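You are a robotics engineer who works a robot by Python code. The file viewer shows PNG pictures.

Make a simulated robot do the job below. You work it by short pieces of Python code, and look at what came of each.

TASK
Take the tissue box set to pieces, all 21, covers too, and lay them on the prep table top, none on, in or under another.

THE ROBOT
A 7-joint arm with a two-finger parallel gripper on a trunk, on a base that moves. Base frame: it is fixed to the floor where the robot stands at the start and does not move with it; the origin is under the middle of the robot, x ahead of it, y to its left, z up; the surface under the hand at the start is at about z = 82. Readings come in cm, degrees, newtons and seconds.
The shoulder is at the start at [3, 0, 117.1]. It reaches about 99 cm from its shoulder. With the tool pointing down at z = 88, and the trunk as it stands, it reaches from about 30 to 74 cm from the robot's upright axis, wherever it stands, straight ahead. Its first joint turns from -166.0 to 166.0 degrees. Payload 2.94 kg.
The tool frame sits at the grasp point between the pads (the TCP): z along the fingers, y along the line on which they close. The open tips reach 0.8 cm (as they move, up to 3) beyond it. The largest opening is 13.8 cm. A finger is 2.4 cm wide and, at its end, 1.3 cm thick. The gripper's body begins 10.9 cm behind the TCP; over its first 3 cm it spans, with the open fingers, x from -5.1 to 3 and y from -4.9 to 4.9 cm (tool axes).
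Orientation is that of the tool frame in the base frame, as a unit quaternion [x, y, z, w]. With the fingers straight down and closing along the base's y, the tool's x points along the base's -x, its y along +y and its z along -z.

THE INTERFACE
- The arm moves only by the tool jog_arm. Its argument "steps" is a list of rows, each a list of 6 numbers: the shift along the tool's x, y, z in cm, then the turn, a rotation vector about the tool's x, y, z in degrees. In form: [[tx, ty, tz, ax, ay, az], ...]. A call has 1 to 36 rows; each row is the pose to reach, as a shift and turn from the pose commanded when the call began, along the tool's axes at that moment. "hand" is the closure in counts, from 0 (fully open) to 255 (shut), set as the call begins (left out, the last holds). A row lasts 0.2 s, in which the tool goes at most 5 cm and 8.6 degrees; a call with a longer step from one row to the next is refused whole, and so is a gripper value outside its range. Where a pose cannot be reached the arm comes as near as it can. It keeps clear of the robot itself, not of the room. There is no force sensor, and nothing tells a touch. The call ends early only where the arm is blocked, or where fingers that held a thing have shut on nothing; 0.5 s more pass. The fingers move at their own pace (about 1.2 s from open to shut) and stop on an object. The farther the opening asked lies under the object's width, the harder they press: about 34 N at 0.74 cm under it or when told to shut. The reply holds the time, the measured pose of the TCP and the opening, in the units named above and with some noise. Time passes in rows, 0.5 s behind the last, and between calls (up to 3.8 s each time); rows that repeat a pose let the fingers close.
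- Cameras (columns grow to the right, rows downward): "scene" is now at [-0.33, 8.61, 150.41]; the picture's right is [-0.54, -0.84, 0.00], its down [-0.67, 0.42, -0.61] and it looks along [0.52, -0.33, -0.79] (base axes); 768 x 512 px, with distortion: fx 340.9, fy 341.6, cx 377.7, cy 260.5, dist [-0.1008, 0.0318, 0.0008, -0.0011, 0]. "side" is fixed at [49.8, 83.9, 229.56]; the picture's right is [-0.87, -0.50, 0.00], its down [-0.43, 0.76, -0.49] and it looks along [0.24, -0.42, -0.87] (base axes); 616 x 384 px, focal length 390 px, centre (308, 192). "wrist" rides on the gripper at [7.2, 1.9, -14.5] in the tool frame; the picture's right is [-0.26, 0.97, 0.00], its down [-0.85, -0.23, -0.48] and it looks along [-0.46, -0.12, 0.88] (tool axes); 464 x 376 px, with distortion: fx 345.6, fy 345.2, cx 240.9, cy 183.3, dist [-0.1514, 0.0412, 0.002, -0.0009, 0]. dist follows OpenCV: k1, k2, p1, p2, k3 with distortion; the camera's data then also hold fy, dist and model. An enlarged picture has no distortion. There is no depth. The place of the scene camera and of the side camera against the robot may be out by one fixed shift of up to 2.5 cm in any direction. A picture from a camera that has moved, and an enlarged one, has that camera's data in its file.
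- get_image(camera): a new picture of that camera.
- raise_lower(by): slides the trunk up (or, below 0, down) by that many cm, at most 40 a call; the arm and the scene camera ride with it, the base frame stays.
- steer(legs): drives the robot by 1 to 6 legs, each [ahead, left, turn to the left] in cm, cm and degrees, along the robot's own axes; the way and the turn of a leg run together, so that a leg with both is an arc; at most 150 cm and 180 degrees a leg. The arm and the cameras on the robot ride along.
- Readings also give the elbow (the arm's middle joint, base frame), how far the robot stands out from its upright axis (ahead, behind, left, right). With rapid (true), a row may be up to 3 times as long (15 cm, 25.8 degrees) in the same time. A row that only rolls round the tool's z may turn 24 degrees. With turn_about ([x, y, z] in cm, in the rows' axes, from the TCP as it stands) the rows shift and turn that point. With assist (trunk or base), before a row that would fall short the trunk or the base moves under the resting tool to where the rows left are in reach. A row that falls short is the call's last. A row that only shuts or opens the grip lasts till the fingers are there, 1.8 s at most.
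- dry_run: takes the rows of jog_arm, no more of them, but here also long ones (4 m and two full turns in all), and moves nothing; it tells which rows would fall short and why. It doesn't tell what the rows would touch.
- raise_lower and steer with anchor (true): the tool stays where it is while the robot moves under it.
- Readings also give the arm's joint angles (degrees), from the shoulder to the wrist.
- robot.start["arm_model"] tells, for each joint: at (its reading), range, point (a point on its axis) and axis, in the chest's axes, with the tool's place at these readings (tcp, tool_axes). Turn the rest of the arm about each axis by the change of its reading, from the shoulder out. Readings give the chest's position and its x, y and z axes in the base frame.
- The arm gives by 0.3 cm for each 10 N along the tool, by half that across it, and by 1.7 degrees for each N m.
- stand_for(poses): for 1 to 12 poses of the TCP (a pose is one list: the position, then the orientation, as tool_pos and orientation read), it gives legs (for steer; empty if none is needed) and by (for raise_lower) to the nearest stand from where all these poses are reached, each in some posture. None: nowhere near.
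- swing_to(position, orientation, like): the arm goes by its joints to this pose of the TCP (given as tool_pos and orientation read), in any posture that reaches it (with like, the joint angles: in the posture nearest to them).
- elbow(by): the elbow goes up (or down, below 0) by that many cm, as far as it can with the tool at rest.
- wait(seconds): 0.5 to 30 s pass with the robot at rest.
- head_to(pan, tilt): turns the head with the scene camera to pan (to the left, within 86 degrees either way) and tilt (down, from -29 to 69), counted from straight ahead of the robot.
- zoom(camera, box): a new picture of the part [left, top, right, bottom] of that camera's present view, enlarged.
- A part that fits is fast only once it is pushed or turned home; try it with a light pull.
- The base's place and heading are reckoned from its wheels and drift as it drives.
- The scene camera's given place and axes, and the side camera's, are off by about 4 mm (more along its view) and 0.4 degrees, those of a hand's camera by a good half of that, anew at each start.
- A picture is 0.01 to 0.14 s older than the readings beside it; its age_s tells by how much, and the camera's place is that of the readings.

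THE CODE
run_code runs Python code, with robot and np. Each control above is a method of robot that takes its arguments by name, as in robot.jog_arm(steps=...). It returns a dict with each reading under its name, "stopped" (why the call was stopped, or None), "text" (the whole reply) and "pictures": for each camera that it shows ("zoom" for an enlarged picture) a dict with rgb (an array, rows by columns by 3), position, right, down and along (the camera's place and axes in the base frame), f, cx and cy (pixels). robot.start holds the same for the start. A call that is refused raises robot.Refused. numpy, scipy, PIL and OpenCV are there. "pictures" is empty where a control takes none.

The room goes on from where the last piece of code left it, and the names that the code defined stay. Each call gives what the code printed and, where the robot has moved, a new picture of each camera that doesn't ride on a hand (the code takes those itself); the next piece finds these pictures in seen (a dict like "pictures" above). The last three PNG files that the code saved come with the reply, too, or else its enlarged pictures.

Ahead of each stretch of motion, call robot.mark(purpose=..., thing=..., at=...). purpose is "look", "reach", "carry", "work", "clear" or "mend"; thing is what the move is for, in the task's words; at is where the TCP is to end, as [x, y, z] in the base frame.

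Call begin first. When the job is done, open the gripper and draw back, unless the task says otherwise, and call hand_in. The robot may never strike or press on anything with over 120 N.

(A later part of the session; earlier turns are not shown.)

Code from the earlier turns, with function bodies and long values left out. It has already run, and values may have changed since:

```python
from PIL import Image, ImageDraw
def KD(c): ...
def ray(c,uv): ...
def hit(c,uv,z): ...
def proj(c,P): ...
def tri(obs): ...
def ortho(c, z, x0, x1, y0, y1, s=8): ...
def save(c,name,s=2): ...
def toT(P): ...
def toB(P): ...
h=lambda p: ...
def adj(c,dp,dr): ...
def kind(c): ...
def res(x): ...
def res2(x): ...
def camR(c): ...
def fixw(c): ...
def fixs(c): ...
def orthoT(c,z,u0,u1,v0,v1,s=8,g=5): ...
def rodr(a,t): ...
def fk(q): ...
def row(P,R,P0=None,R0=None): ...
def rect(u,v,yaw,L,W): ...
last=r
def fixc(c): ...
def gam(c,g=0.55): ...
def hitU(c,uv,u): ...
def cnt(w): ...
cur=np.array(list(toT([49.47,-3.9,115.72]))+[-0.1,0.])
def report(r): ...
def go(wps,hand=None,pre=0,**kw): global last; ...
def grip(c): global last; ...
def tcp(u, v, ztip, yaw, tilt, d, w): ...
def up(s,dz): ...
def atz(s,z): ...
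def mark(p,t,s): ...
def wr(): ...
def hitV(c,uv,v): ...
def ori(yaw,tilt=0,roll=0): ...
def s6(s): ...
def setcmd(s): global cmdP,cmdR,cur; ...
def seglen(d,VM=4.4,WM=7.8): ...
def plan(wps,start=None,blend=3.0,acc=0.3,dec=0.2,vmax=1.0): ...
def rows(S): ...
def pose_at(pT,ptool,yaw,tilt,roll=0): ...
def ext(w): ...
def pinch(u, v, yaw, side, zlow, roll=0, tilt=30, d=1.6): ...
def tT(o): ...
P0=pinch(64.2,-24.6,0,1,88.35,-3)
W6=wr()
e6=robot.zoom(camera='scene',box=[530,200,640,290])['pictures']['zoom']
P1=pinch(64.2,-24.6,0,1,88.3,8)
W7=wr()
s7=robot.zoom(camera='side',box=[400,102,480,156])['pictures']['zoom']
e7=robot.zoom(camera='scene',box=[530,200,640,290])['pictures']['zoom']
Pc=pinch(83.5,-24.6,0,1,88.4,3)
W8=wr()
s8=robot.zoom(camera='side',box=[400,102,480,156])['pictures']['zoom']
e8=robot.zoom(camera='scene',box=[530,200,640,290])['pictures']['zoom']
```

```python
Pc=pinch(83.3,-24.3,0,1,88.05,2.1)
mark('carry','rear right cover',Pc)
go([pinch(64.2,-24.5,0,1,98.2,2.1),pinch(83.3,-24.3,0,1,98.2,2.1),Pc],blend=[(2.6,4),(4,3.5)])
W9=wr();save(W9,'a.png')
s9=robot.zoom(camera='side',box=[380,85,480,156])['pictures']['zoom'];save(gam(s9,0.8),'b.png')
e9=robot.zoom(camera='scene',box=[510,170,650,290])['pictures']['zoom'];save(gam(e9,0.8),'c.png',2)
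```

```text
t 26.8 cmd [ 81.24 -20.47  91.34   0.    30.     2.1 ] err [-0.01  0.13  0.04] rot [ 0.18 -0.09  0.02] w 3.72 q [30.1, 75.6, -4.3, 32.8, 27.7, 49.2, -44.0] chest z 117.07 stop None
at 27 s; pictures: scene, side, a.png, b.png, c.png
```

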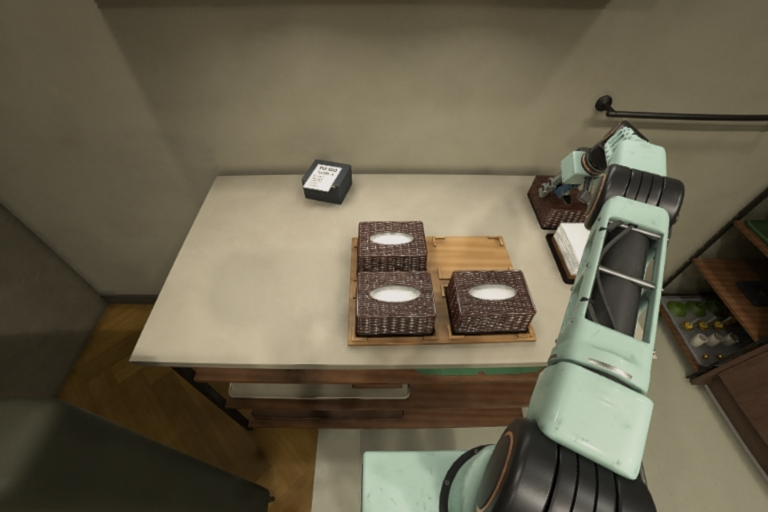

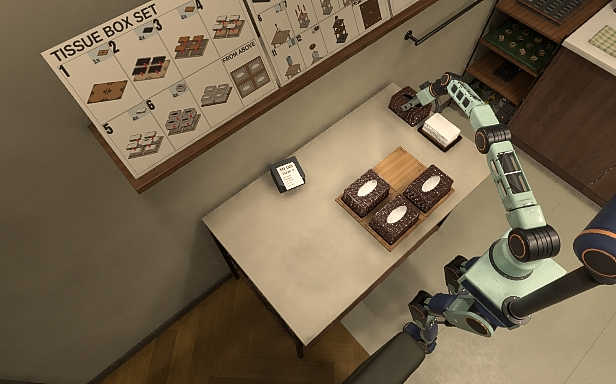

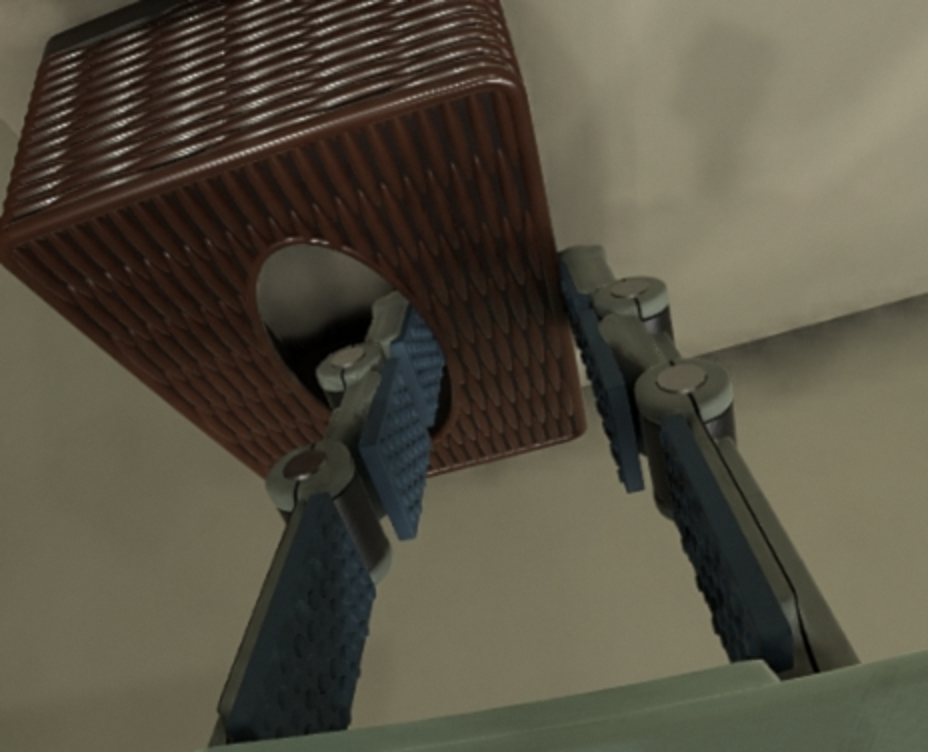

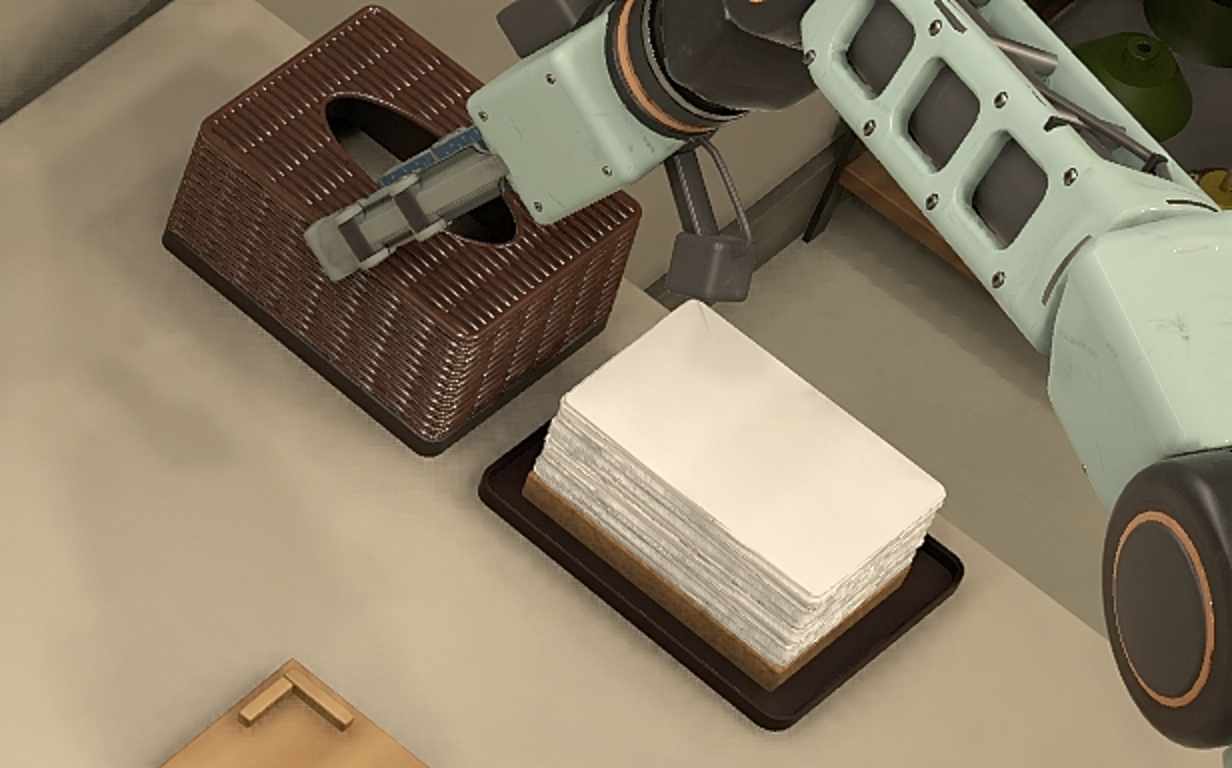

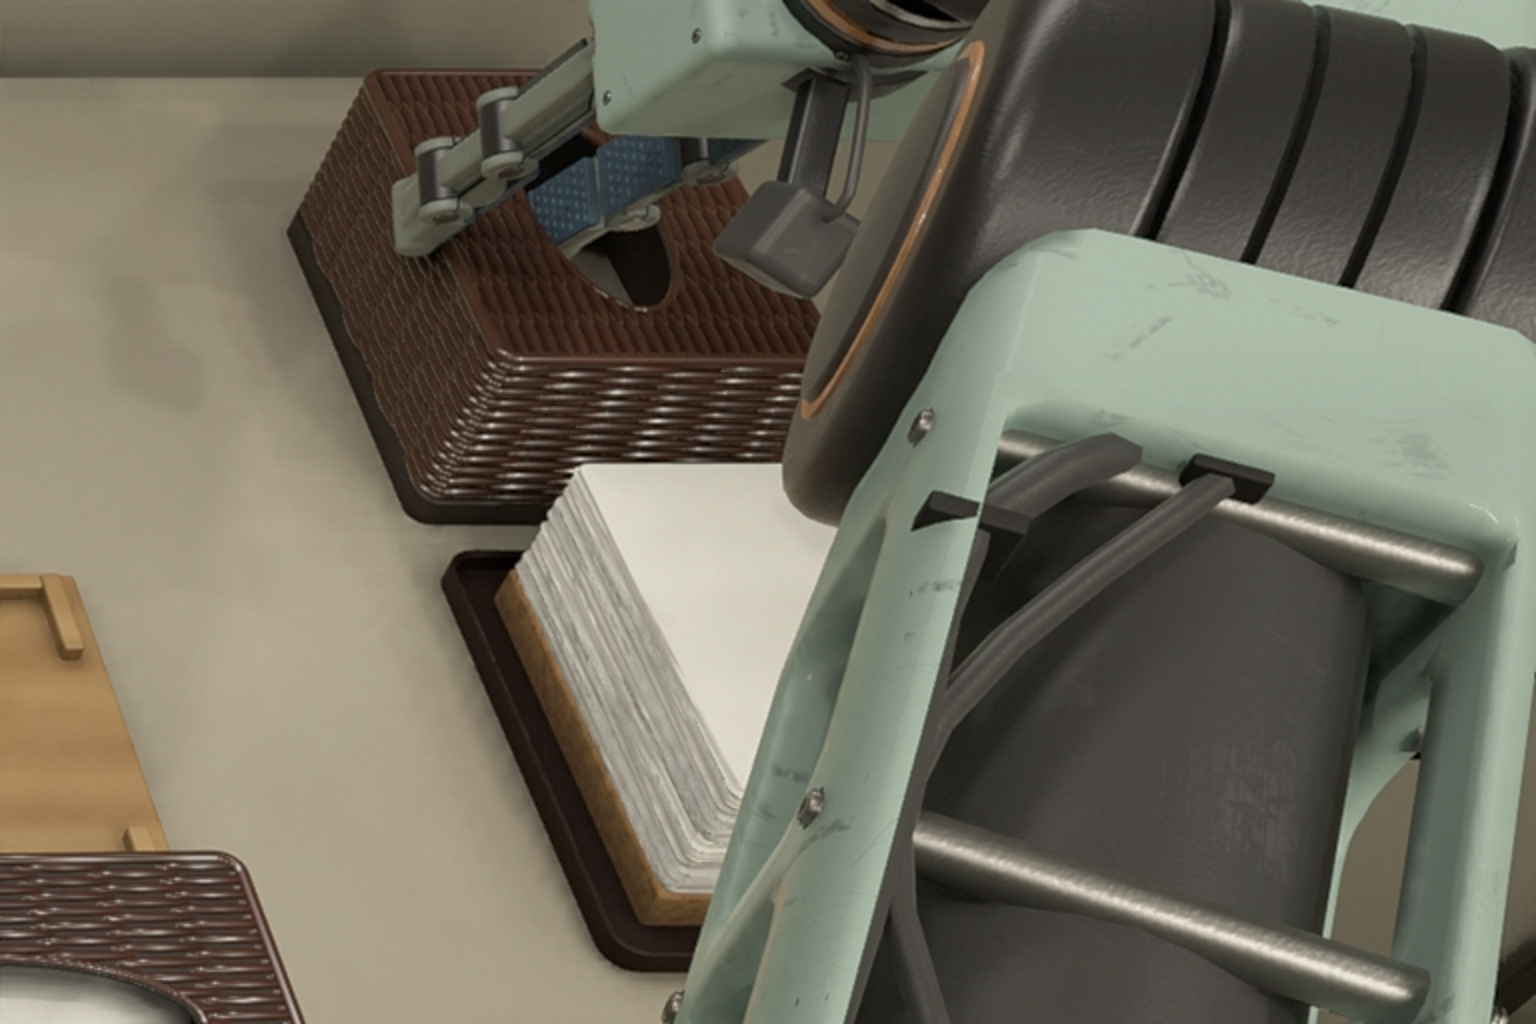

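```python
cs,ce=fixs(s9),fixc(e9)
print('tissue top side',toT(hit(cs,[h([560,400]),h([695,296]),h([949,492]),h([817,602])],88.7)))
print('tissue top scene',toT(hit(ce,[h([582,464]),h([742,790])],88.7)))
p=toT(hit(cs,[h([772,691])],82.2));print('riser foot',p,hitV(cs,[h([783,668]),h([817,602])],p[0,1]))
p=toT(hit(ce,[h([640,924])],82.2));print('riser foot',p,hitV(ce,[h([667,892]),h([743,795])],p[0,1]))
p=toT(hit(ce,[h([495,598])],82.2));print('riser foot',p,hitV(ce,[h([515,568]),h([582,464])],p[0,1]))
print('cover foot',toT(hit(ce,[h([289,232]),h([408,514]),h([480,523])],82)),toT(hit(cs,[h([165,245]),h([415,452]),h([520,398])],82)))
print('base foot',toT(hit(ce,[h([442,585]),h([603,952]),h([660,970])],82)))
print(tT([(cs,h([200,126])),(ce,h([368,72]))]),tT([(cs,h([560,400])),(ce,h([580,464]))]),tT([(cs,h([772,691])),(ce,h([640,924]))]))
```

```text
tissue top side [[ 70.91 -19.21  88.7 ]
 [ 70.81 -27.95  88.7 ]
 [ 56.99 -27.67  88.7 ]
 [ 57.01 -19.03  88.7 ]]
tissue top scene [[ 70.84 -19.61  88.7 ]
 [ 57.15 -19.36  88.7 ]]
riser foot [[ 57.02 -19.26  82.2 ]] [[ 57.06 -19.26  83.82]
 [ 57.09 -19.26  88.42]]
riser foot [[ 57.12 -19.27  82.2 ]] [[ 57.02 -19.27  83.97]
 [ 56.91 -19.27  88.76]]
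riser foot [[ 71.04 -19.48  82.2 ]] [[ 70.93 -19.48  83.78]
 [ 70.68 -19.48  88.85]]
cover foot [[ 90.85 -18.25  82.  ]
 [ 75.31 -17.94  82.  ]
 [ 74.86 -20.33  82.  ]] [[ 91.05 -18.15  82.  ]
 [ 75.65 -17.71  82.  ]
 [ 74.6  -23.5   82.  ]]
base foot [[ 71.85 -18.01  82.  ]
 [ 56.2  -17.87  82.  ]
 [ 55.51 -19.37  82.  ]]
(array([ 91.27, -18.8 ,  89.12]), array([0.04, 0.04])) (array([ 71.05, -19.61,  88.42]), array([0.13, 0.13])) (array([ 56.98, -19.12,  82.38]), array([0.01, 0.01]))
at 27 s; pictures: none, as the robot has not moved
```

```python
mark('clear','rear right cover',up(cur,3))
go([up(cur,3)],hand=cnt(5.2),pre=2)
G=tcp(63.95,-23.8,87.05,-1,10,1,8.8)
mark('reach','top tissue pack of the rear right box',G)
go([atz(G,95.5),G],hand=cnt(10.3),blend=[(6,3.5)])
Wa=wr();save(Wa,'a.png')
s9=robot.zoom(camera='side',box=[400,100,480,156])['pictures']['zoom'];save(gam(s9,0.8),'b.png')
Image.fromarray(orthoT(fixw(Wa),88.7,52,77,-35,-12,30,1)).save('c.png')
```

```text
t 28.7 cmd [ 81.24 -20.47  94.34   0.    30.     2.1 ] err [0.15 0.02 0.06] rot [0.03 0.14 0.01] w 5.17 q [30.0, 73.3, -4.7, 32.7, 27.1, 51.4, -42.7] chest z 117.06 stop None
t 30.9 cmd [ 62.51 -23.77  89.56  -1.    10.     0.  ] err [ 0.08 -0.   -0.19] rot [0.24 0.02 0.12] w 10.28 q [31.4, 58.9, -11.9, 65.7, 21.4, 49.8, -49.1] chest z 117.1 stop None
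at 31 s; pictures: scene, side, a.png, b.png, c.png
```

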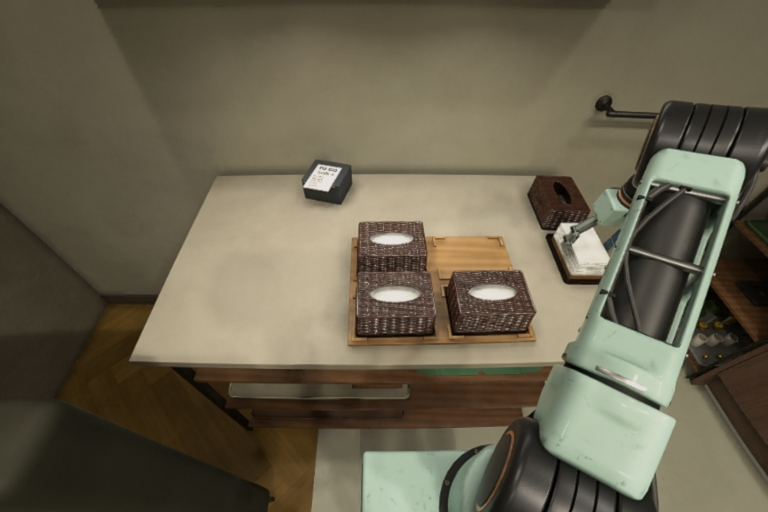

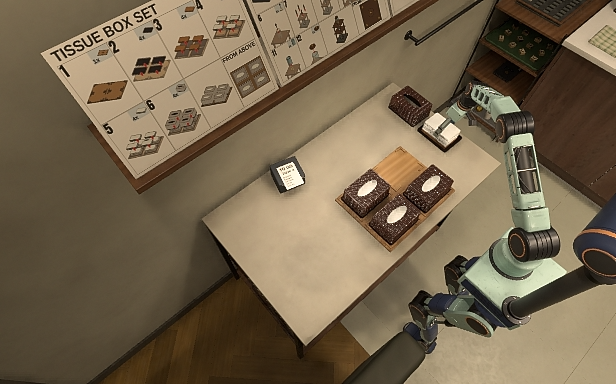

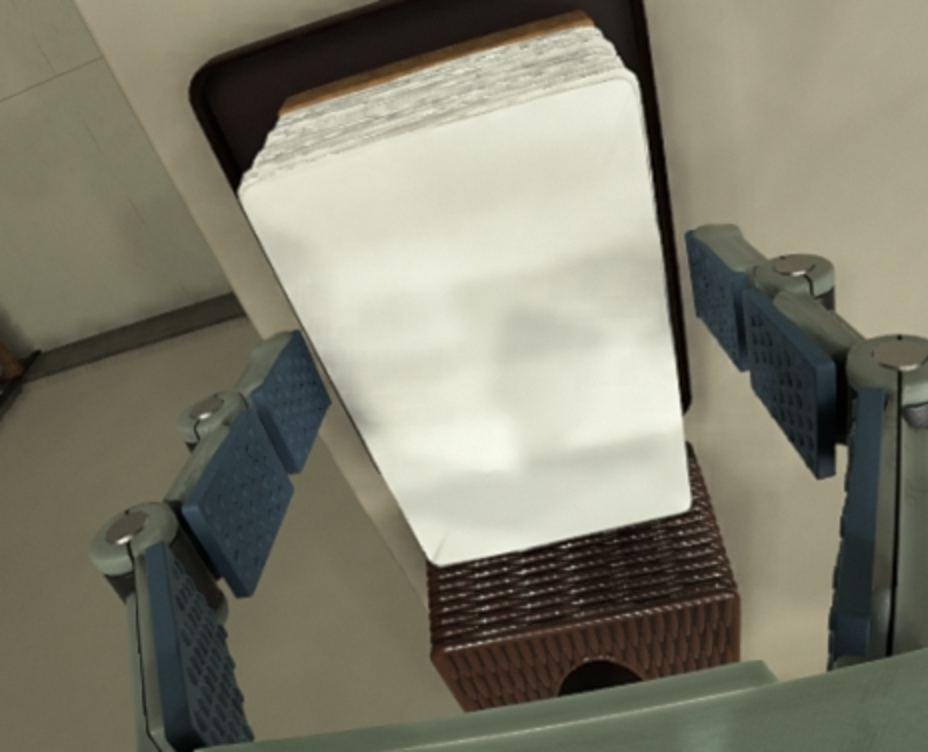

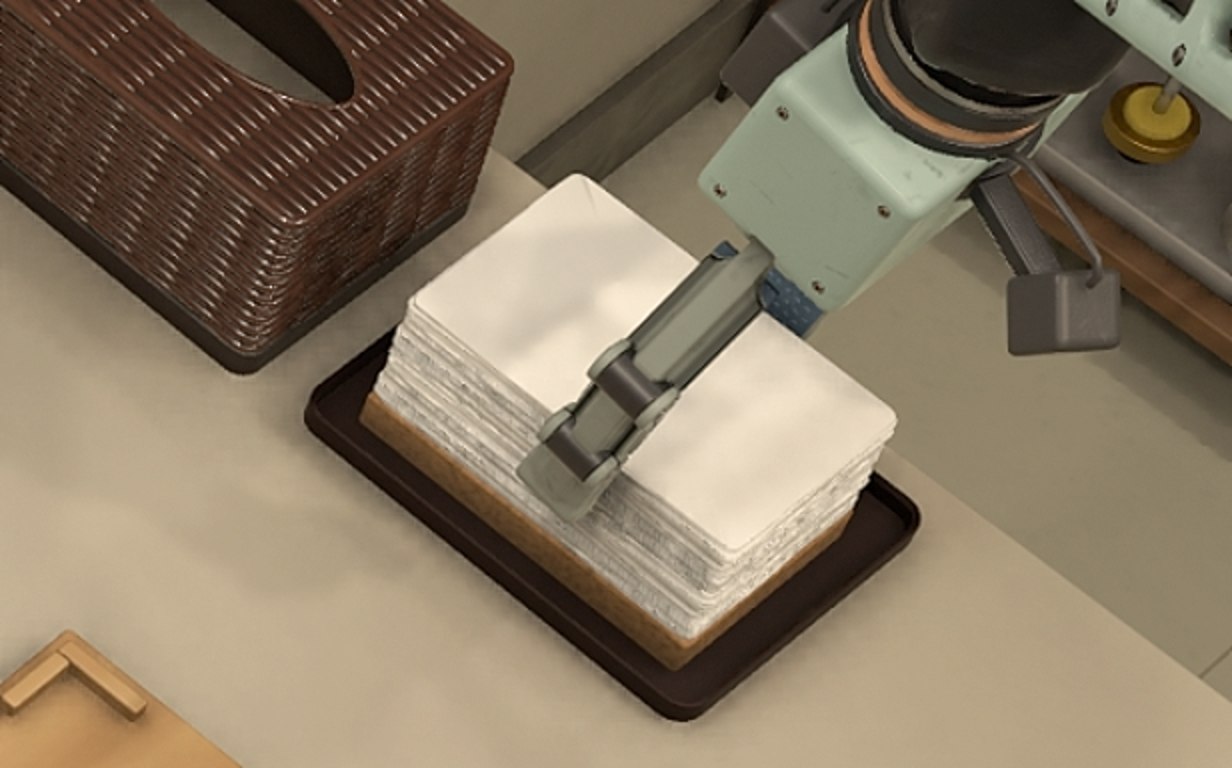

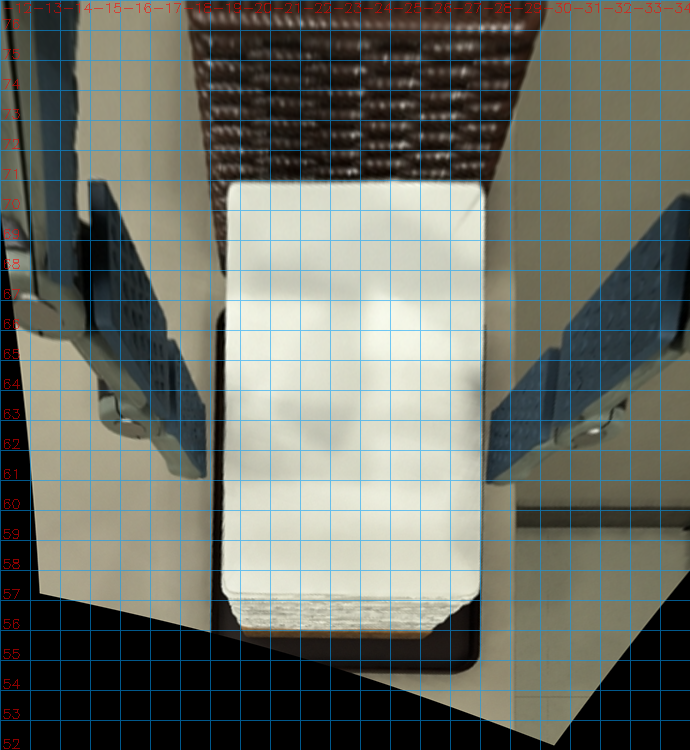

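```python
grip(cnt(8.1))
Pl=tcp(77.2,2.7,87.05-4.4,-89.2,10,1,8.8)
mark('carry','top tissue pack of the rear right box',Pl)
go([up(G,5.5)])
save(wr(),'a.png')
s9=robot.zoom(camera='side',box=[400,95,480,151])['pictures']['zoom'];save(gam(s9,0.8),'b.png')
```

```text
t 32.2 cmd [ 62.51 -23.77  89.56  -1.    10.     0.  ] err [ 0.05  0.01 -0.14] rot [0.11 0.11 0.11] w 8.79 q [31.3, 58.8, -12.0, 66.0, 21.4, 49.6, -49.1] chest z 117.1 stop None
t 33.5 cmd [ 62.51 -23.77  95.06  -1.    10.     0.  ] err [ 0.09  0.01 -0.03] rot [ 0.01  0.1  -0.02] w 8.79 q [30.9, 54.1, -12.7, 65.4, 20.0, 54.7, -47.6] chest z 117.1 stop None
at 34 s; pictures: scene, side, a.png, b.png
```

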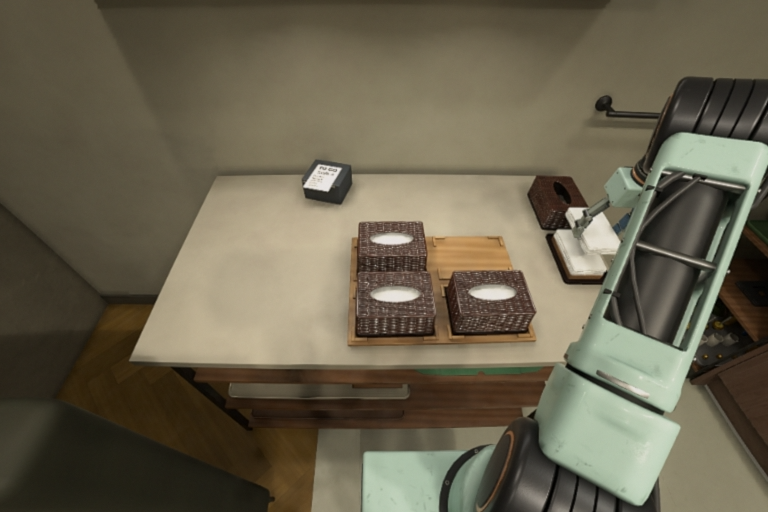

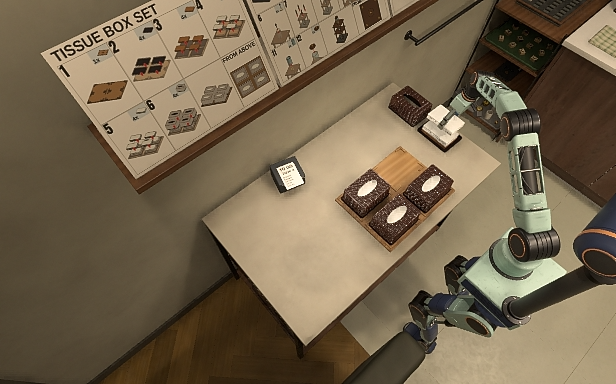

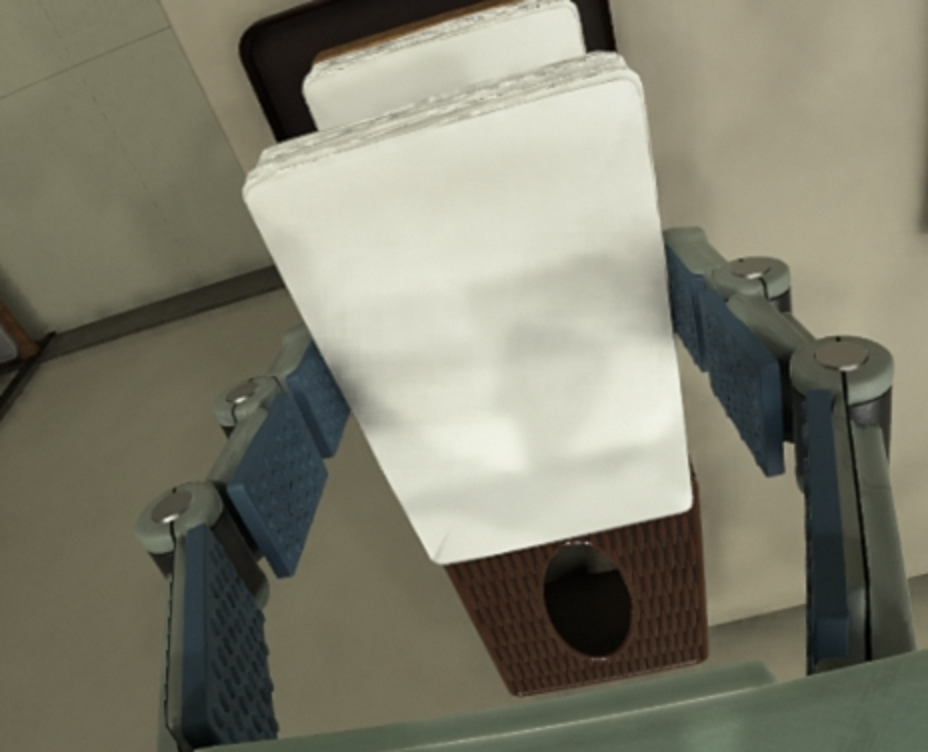

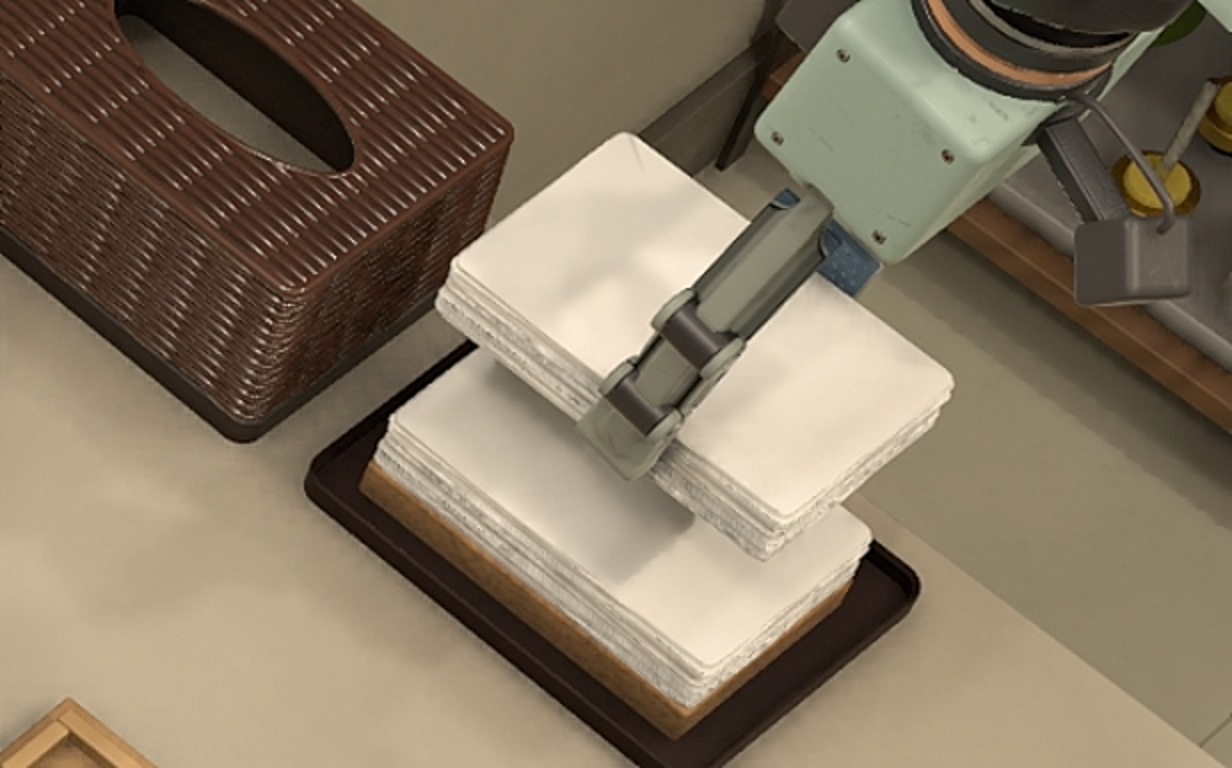

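```python
Pl=tcp(77.2,2.7,87.05-4.5,-89.2,10,1,8.8)
go([atz(Pl,93.5),Pl],blend=[(8,5)])
save(wr(),'a.png')
s9=robot.zoom(camera='side',box=[340,110,440,175])['pictures']['zoom'];save(gam(s9,0.8),'b.png')
e9=robot.zoom(camera='scene',box=[420,180,530,260])['pictures']['zoom'];save(gam(e9,0.8),'c.png',1)
```

```text
t 37.4 cmd [ 77.18   4.14  85.06 -89.2   10.     0.  ] err [ 0.03 -0.13  0.1 ] rot [-0.03 -0.37  0.21] w 8.79 q [-5.4, 79.7, -36.1, 36.3, 27.6, 68.0, 76.2] chest z 117.11 stop None
at 37 s; pictures: scene, side, a.png, b.png, c.png
```

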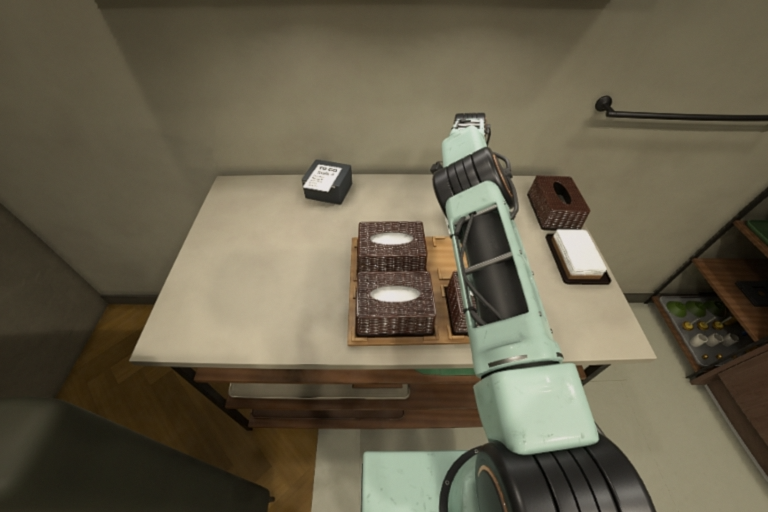

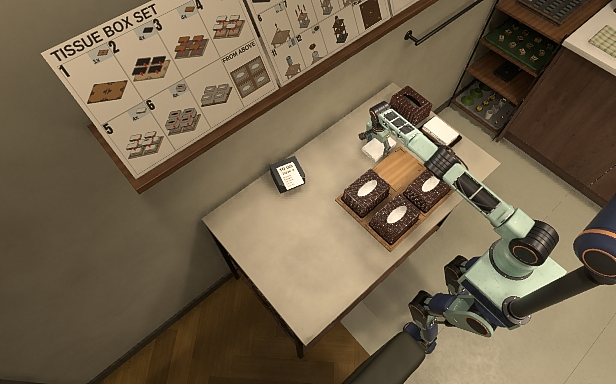

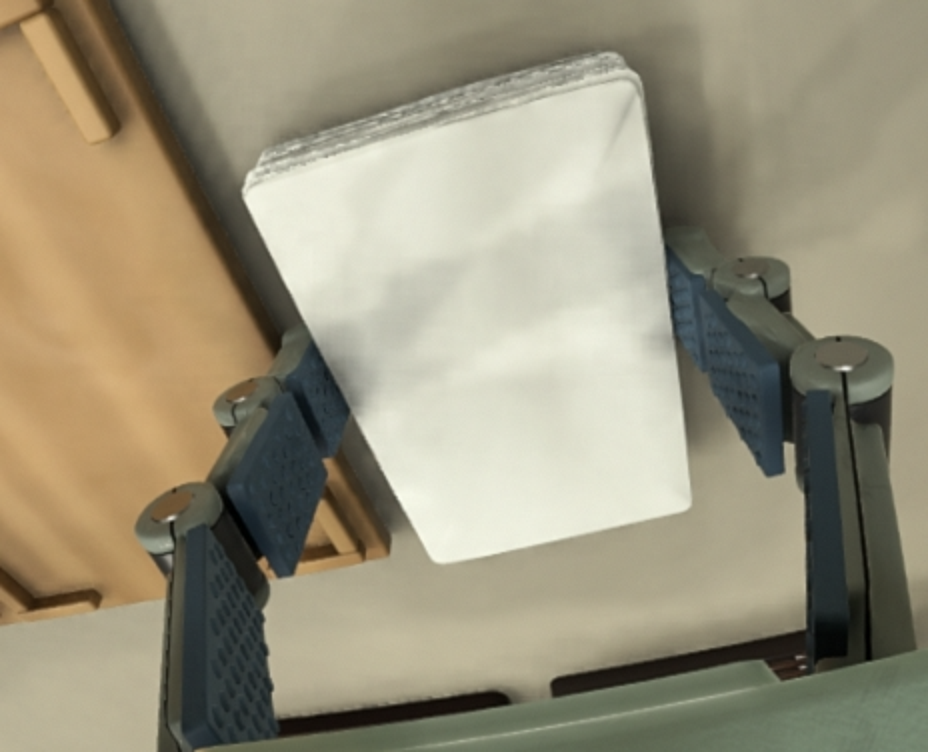

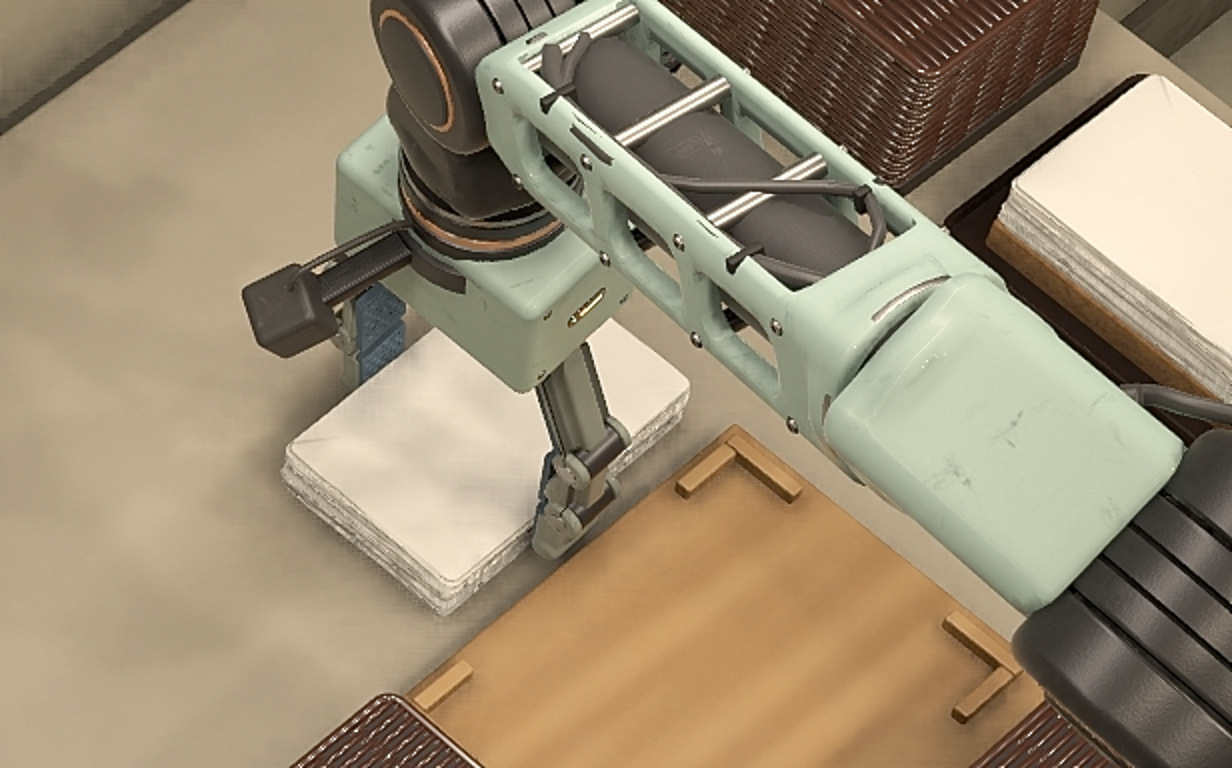

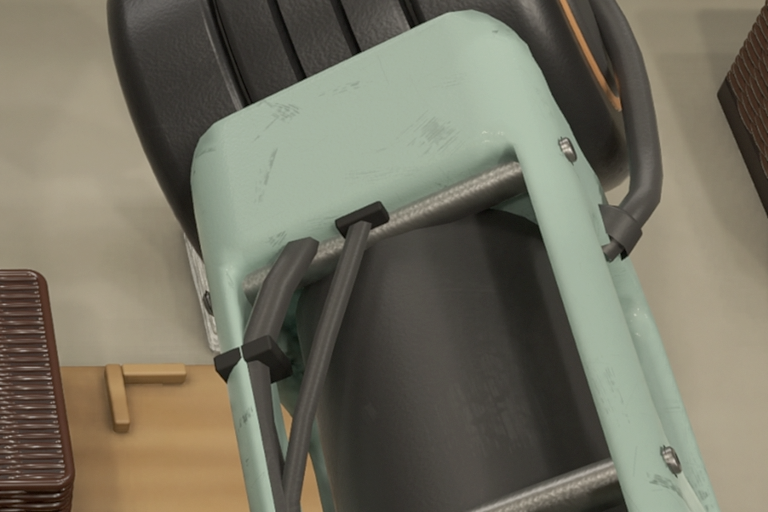

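```python
def release(name,w,rise):
    s=up(cur,rise);mark('clear',name,s);go([s],hand=cnt(w),pre=2,dec=0.3)
def reach(name,G,zc,w,b=(6,3)):
    mark('reach',name,G)
    if zc>cur[2]+0.5: go([atz(cur,zc),atz(G,zc),G],hand=cnt(w),blend=[(min(3,zc-cur[2]),5),b])
    else: go([atz(G,zc),G],hand=cnt(w),blend=[b])
def take(w,lo,hi):
    grip(cnt(w));assert lo<last['grip_width']<hi,last['grip_width']
def carry(name,Pl,z1,z2=None,b1=(3,4),b2=(5,3.5)):
    mark('carry',name,Pl);go([atz(cur,z1),atz(Pl,z1 if z2 is None else z2),Pl],blend=[b1,b2])
release('top tissue pack of the rear right box',9.5,4)
G=tcp(64.0,-23.72,84.75,-1,10,2.3,8.8)
nm='lower tissue pack of the rear right box'
reach(nm,G,94,10.3)
save(wr(),'a.png')
take(8.1,8.5,9.1)
Pl=tcp(75.8,-11.1,84.75-2.1,0,10,2.3,8.8)
carry(nm,Pl,95,b2=(4,3))
save(wr(),'b.png')
s9=robot.zoom(camera='side',box=[360,95,470,170])['pictures']['zoom'];save(gam(s9,0.8),'c.png')
```

```text
t 39.2 cmd [ 77.18   4.14  89.06 -89.2   10.     0.  ] err [ 0.06 -0.03 -0.02] rot [ 0.1   0.21 -0.09] w 9.49 q [-5.6, 76.4, -36.3, 36.6, 26.7, 71.3, 76.2] chest z 117.1 stop None
t 43.4 cmd [ 61.26 -23.67  87.26  -1.    10.     0.  ] err [ 0.05  0.05 -0.08] rot [ 0.15  0.   -0.12] w 10.29 q [32.5, 59.3, -10.6, 69.2, 21.4, 45.8, -50.5] chest z 117.09 stop None
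t 44.2 cmd [ 61.26 -23.67  87.26  -1.    10.     0.  ] err [ 0.05  0.05 -0.05] rot [ 0.15  0.   -0.12] w 8.79 q [32.5, 59.3, -10.6, 69.1, 21.4, 46.0, -50.5] chest z 117.08 stop None
t 47.3 cmd [ 73.06 -11.1   85.16   0.    10.     0.  ] err [0.07 0.04 0.3 ] rot [ 0.2  -0.09 -0.19] w 8.79 q [17.6, 67.7, -12.6, 55.2, 20.5, 49.9, -33.7] chest z 117.11 stop None
at 47 s; pictures: scene, side, a.png, b.png, c.png
```

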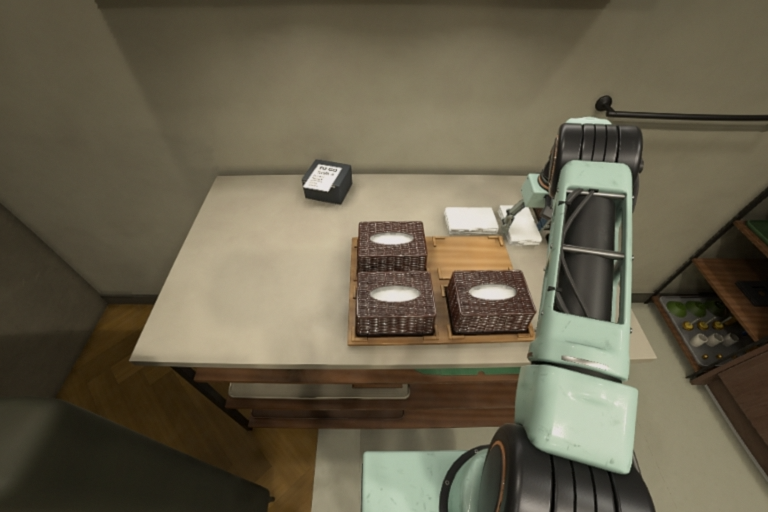

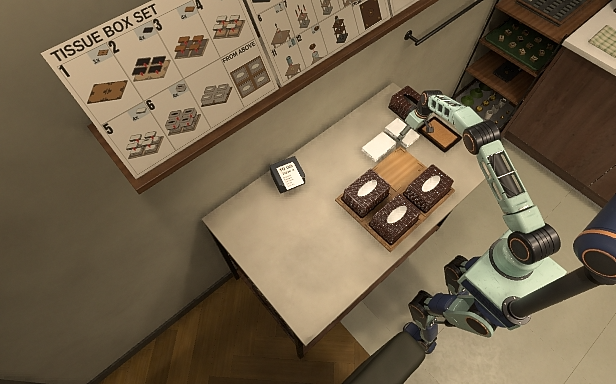

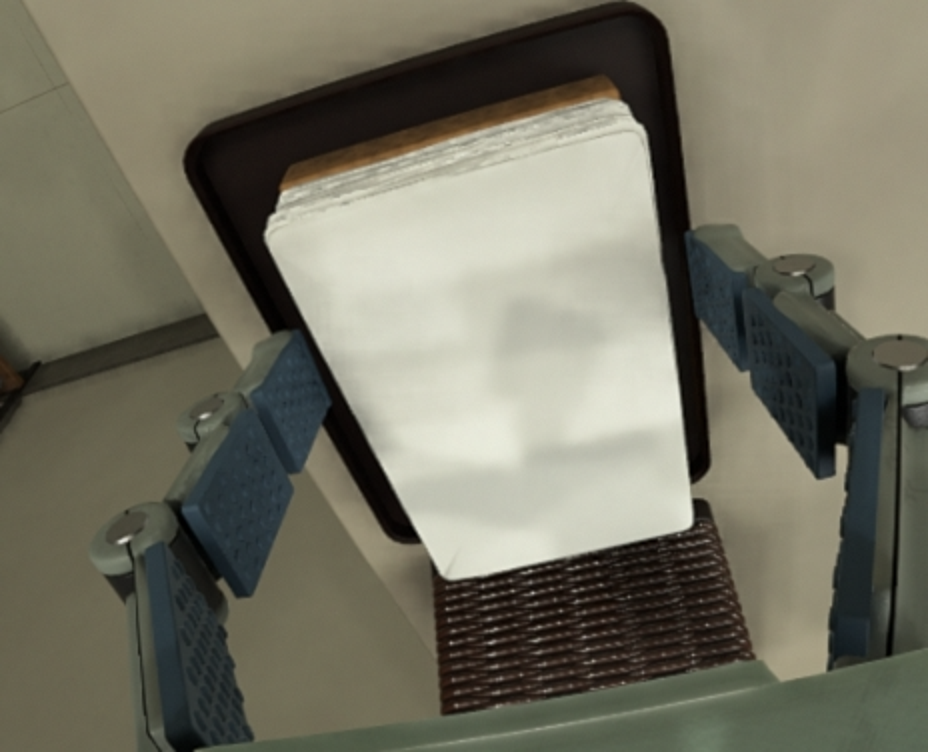

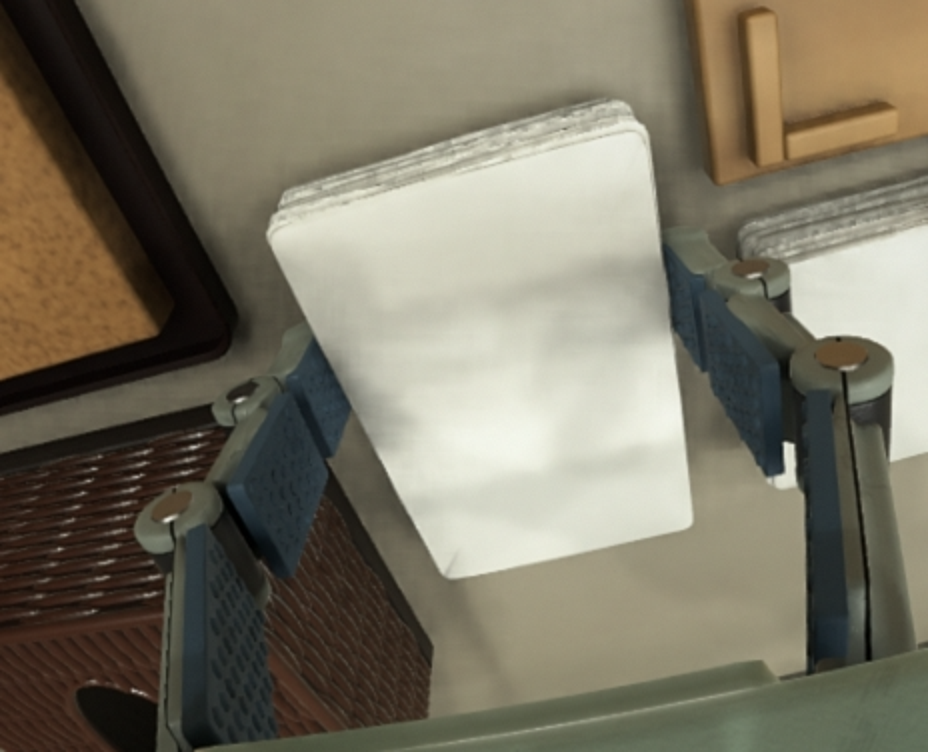

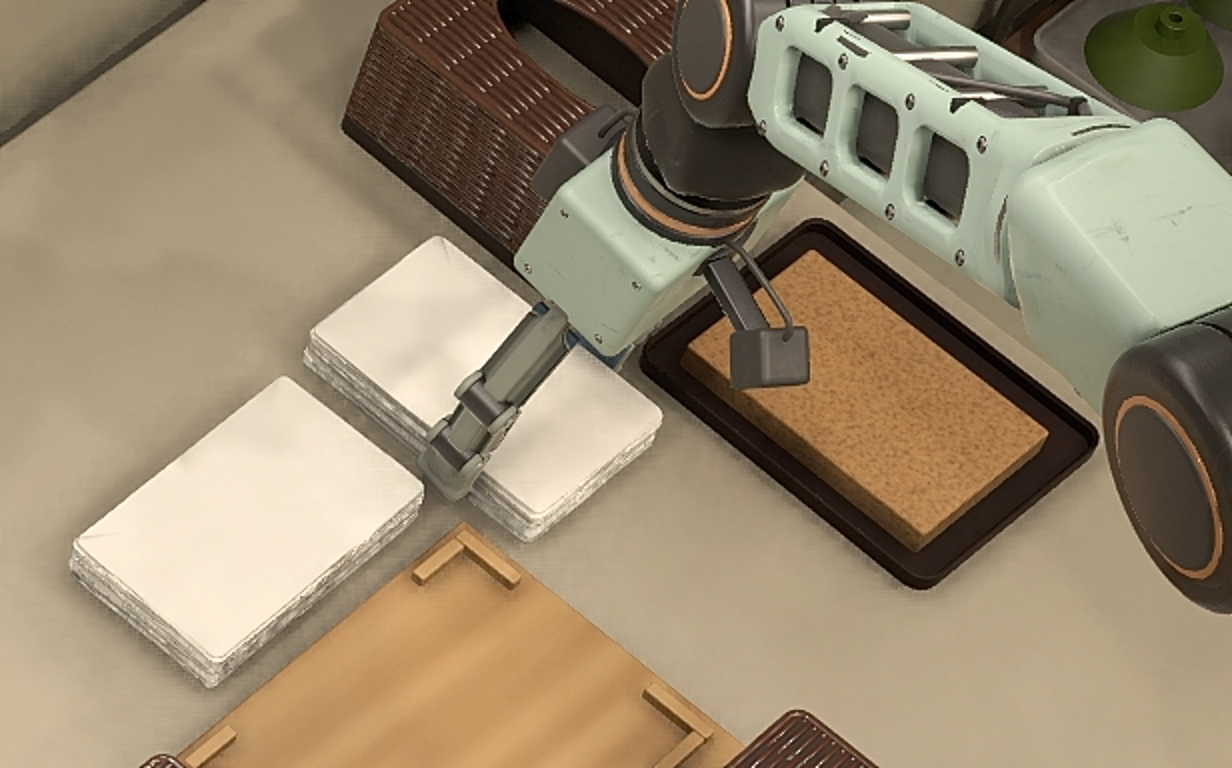

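```python
release(nm,9.5,4)
G=tcp(64.0,-23.7,82.95,-1,0,0.5,8.8)
nm='riser of the rear right box'
mark('reach',nm,G)
go([[66,-13.5,90.3,-0.5,6,0],atz(G,90.3),G],hand=cnt(10.1),blend=[(4,4),(4,2.5)])
save(wr(),'a.png')
take(8.1,8.4,9.2)
Pl=tcp(59.8,-11.4,82.95-0.25,0,0,0.5,8.8)
carry(nm,Pl,G[2]+4.2,b1=(2.2,3),b2=(3,2.2))
save(wr(),'b.png')
s9=robot.zoom(camera='side',box=[360,100,480,185])['pictures']['zoom'];save(gam(s9,0.8),'c.png')
```

```text
t 49.2 cmd [ 73.06 -11.1   89.16   0.    10.     0.  ] err [ 0.07 -0.14  0.01] rot [ 0.2  -0.09 -0.19] w 9.48 q [17.5, 63.9, -12.9, 56.1, 19.7, 52.7, -33.2] chest z 117.1 stop None
t 51.7 cmd [ 63.5  -23.69  85.49  -1.     0.     0.  ] err [-0.09 -0.12 -0.01] rot [ 0.23  0.04 -0.05] w 10.08 q [29.3, 71.4, -14.5, 46.5, 15.5, 63.6, -40.0] chest z 117.1 stop None
t 52.7 cmd [ 63.5  -23.69  85.49  -1.     0.     0.  ] err [-0.07 -0.11  0.02] rot [ 0.23  0.04 -0.05] w 8.79 q [29.3, 71.4, -14.5, 46.4, 15.5, 63.6, -40.0] chest z 117.11 stop None
t 55.0 cmd [ 59.3  -11.4   85.24   0.     0.     0.  ] err [ 0.12 -0.03  0.01] rot [ 0.11  0.02 -0.01] w 8.79 q [17.8, 55.2, -14.5, 82.0, 17.0, 45.0, -38.4] chest z 117.15 stop None
at 55 s; pictures: scene, side, a.png, b.png, c.png
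```

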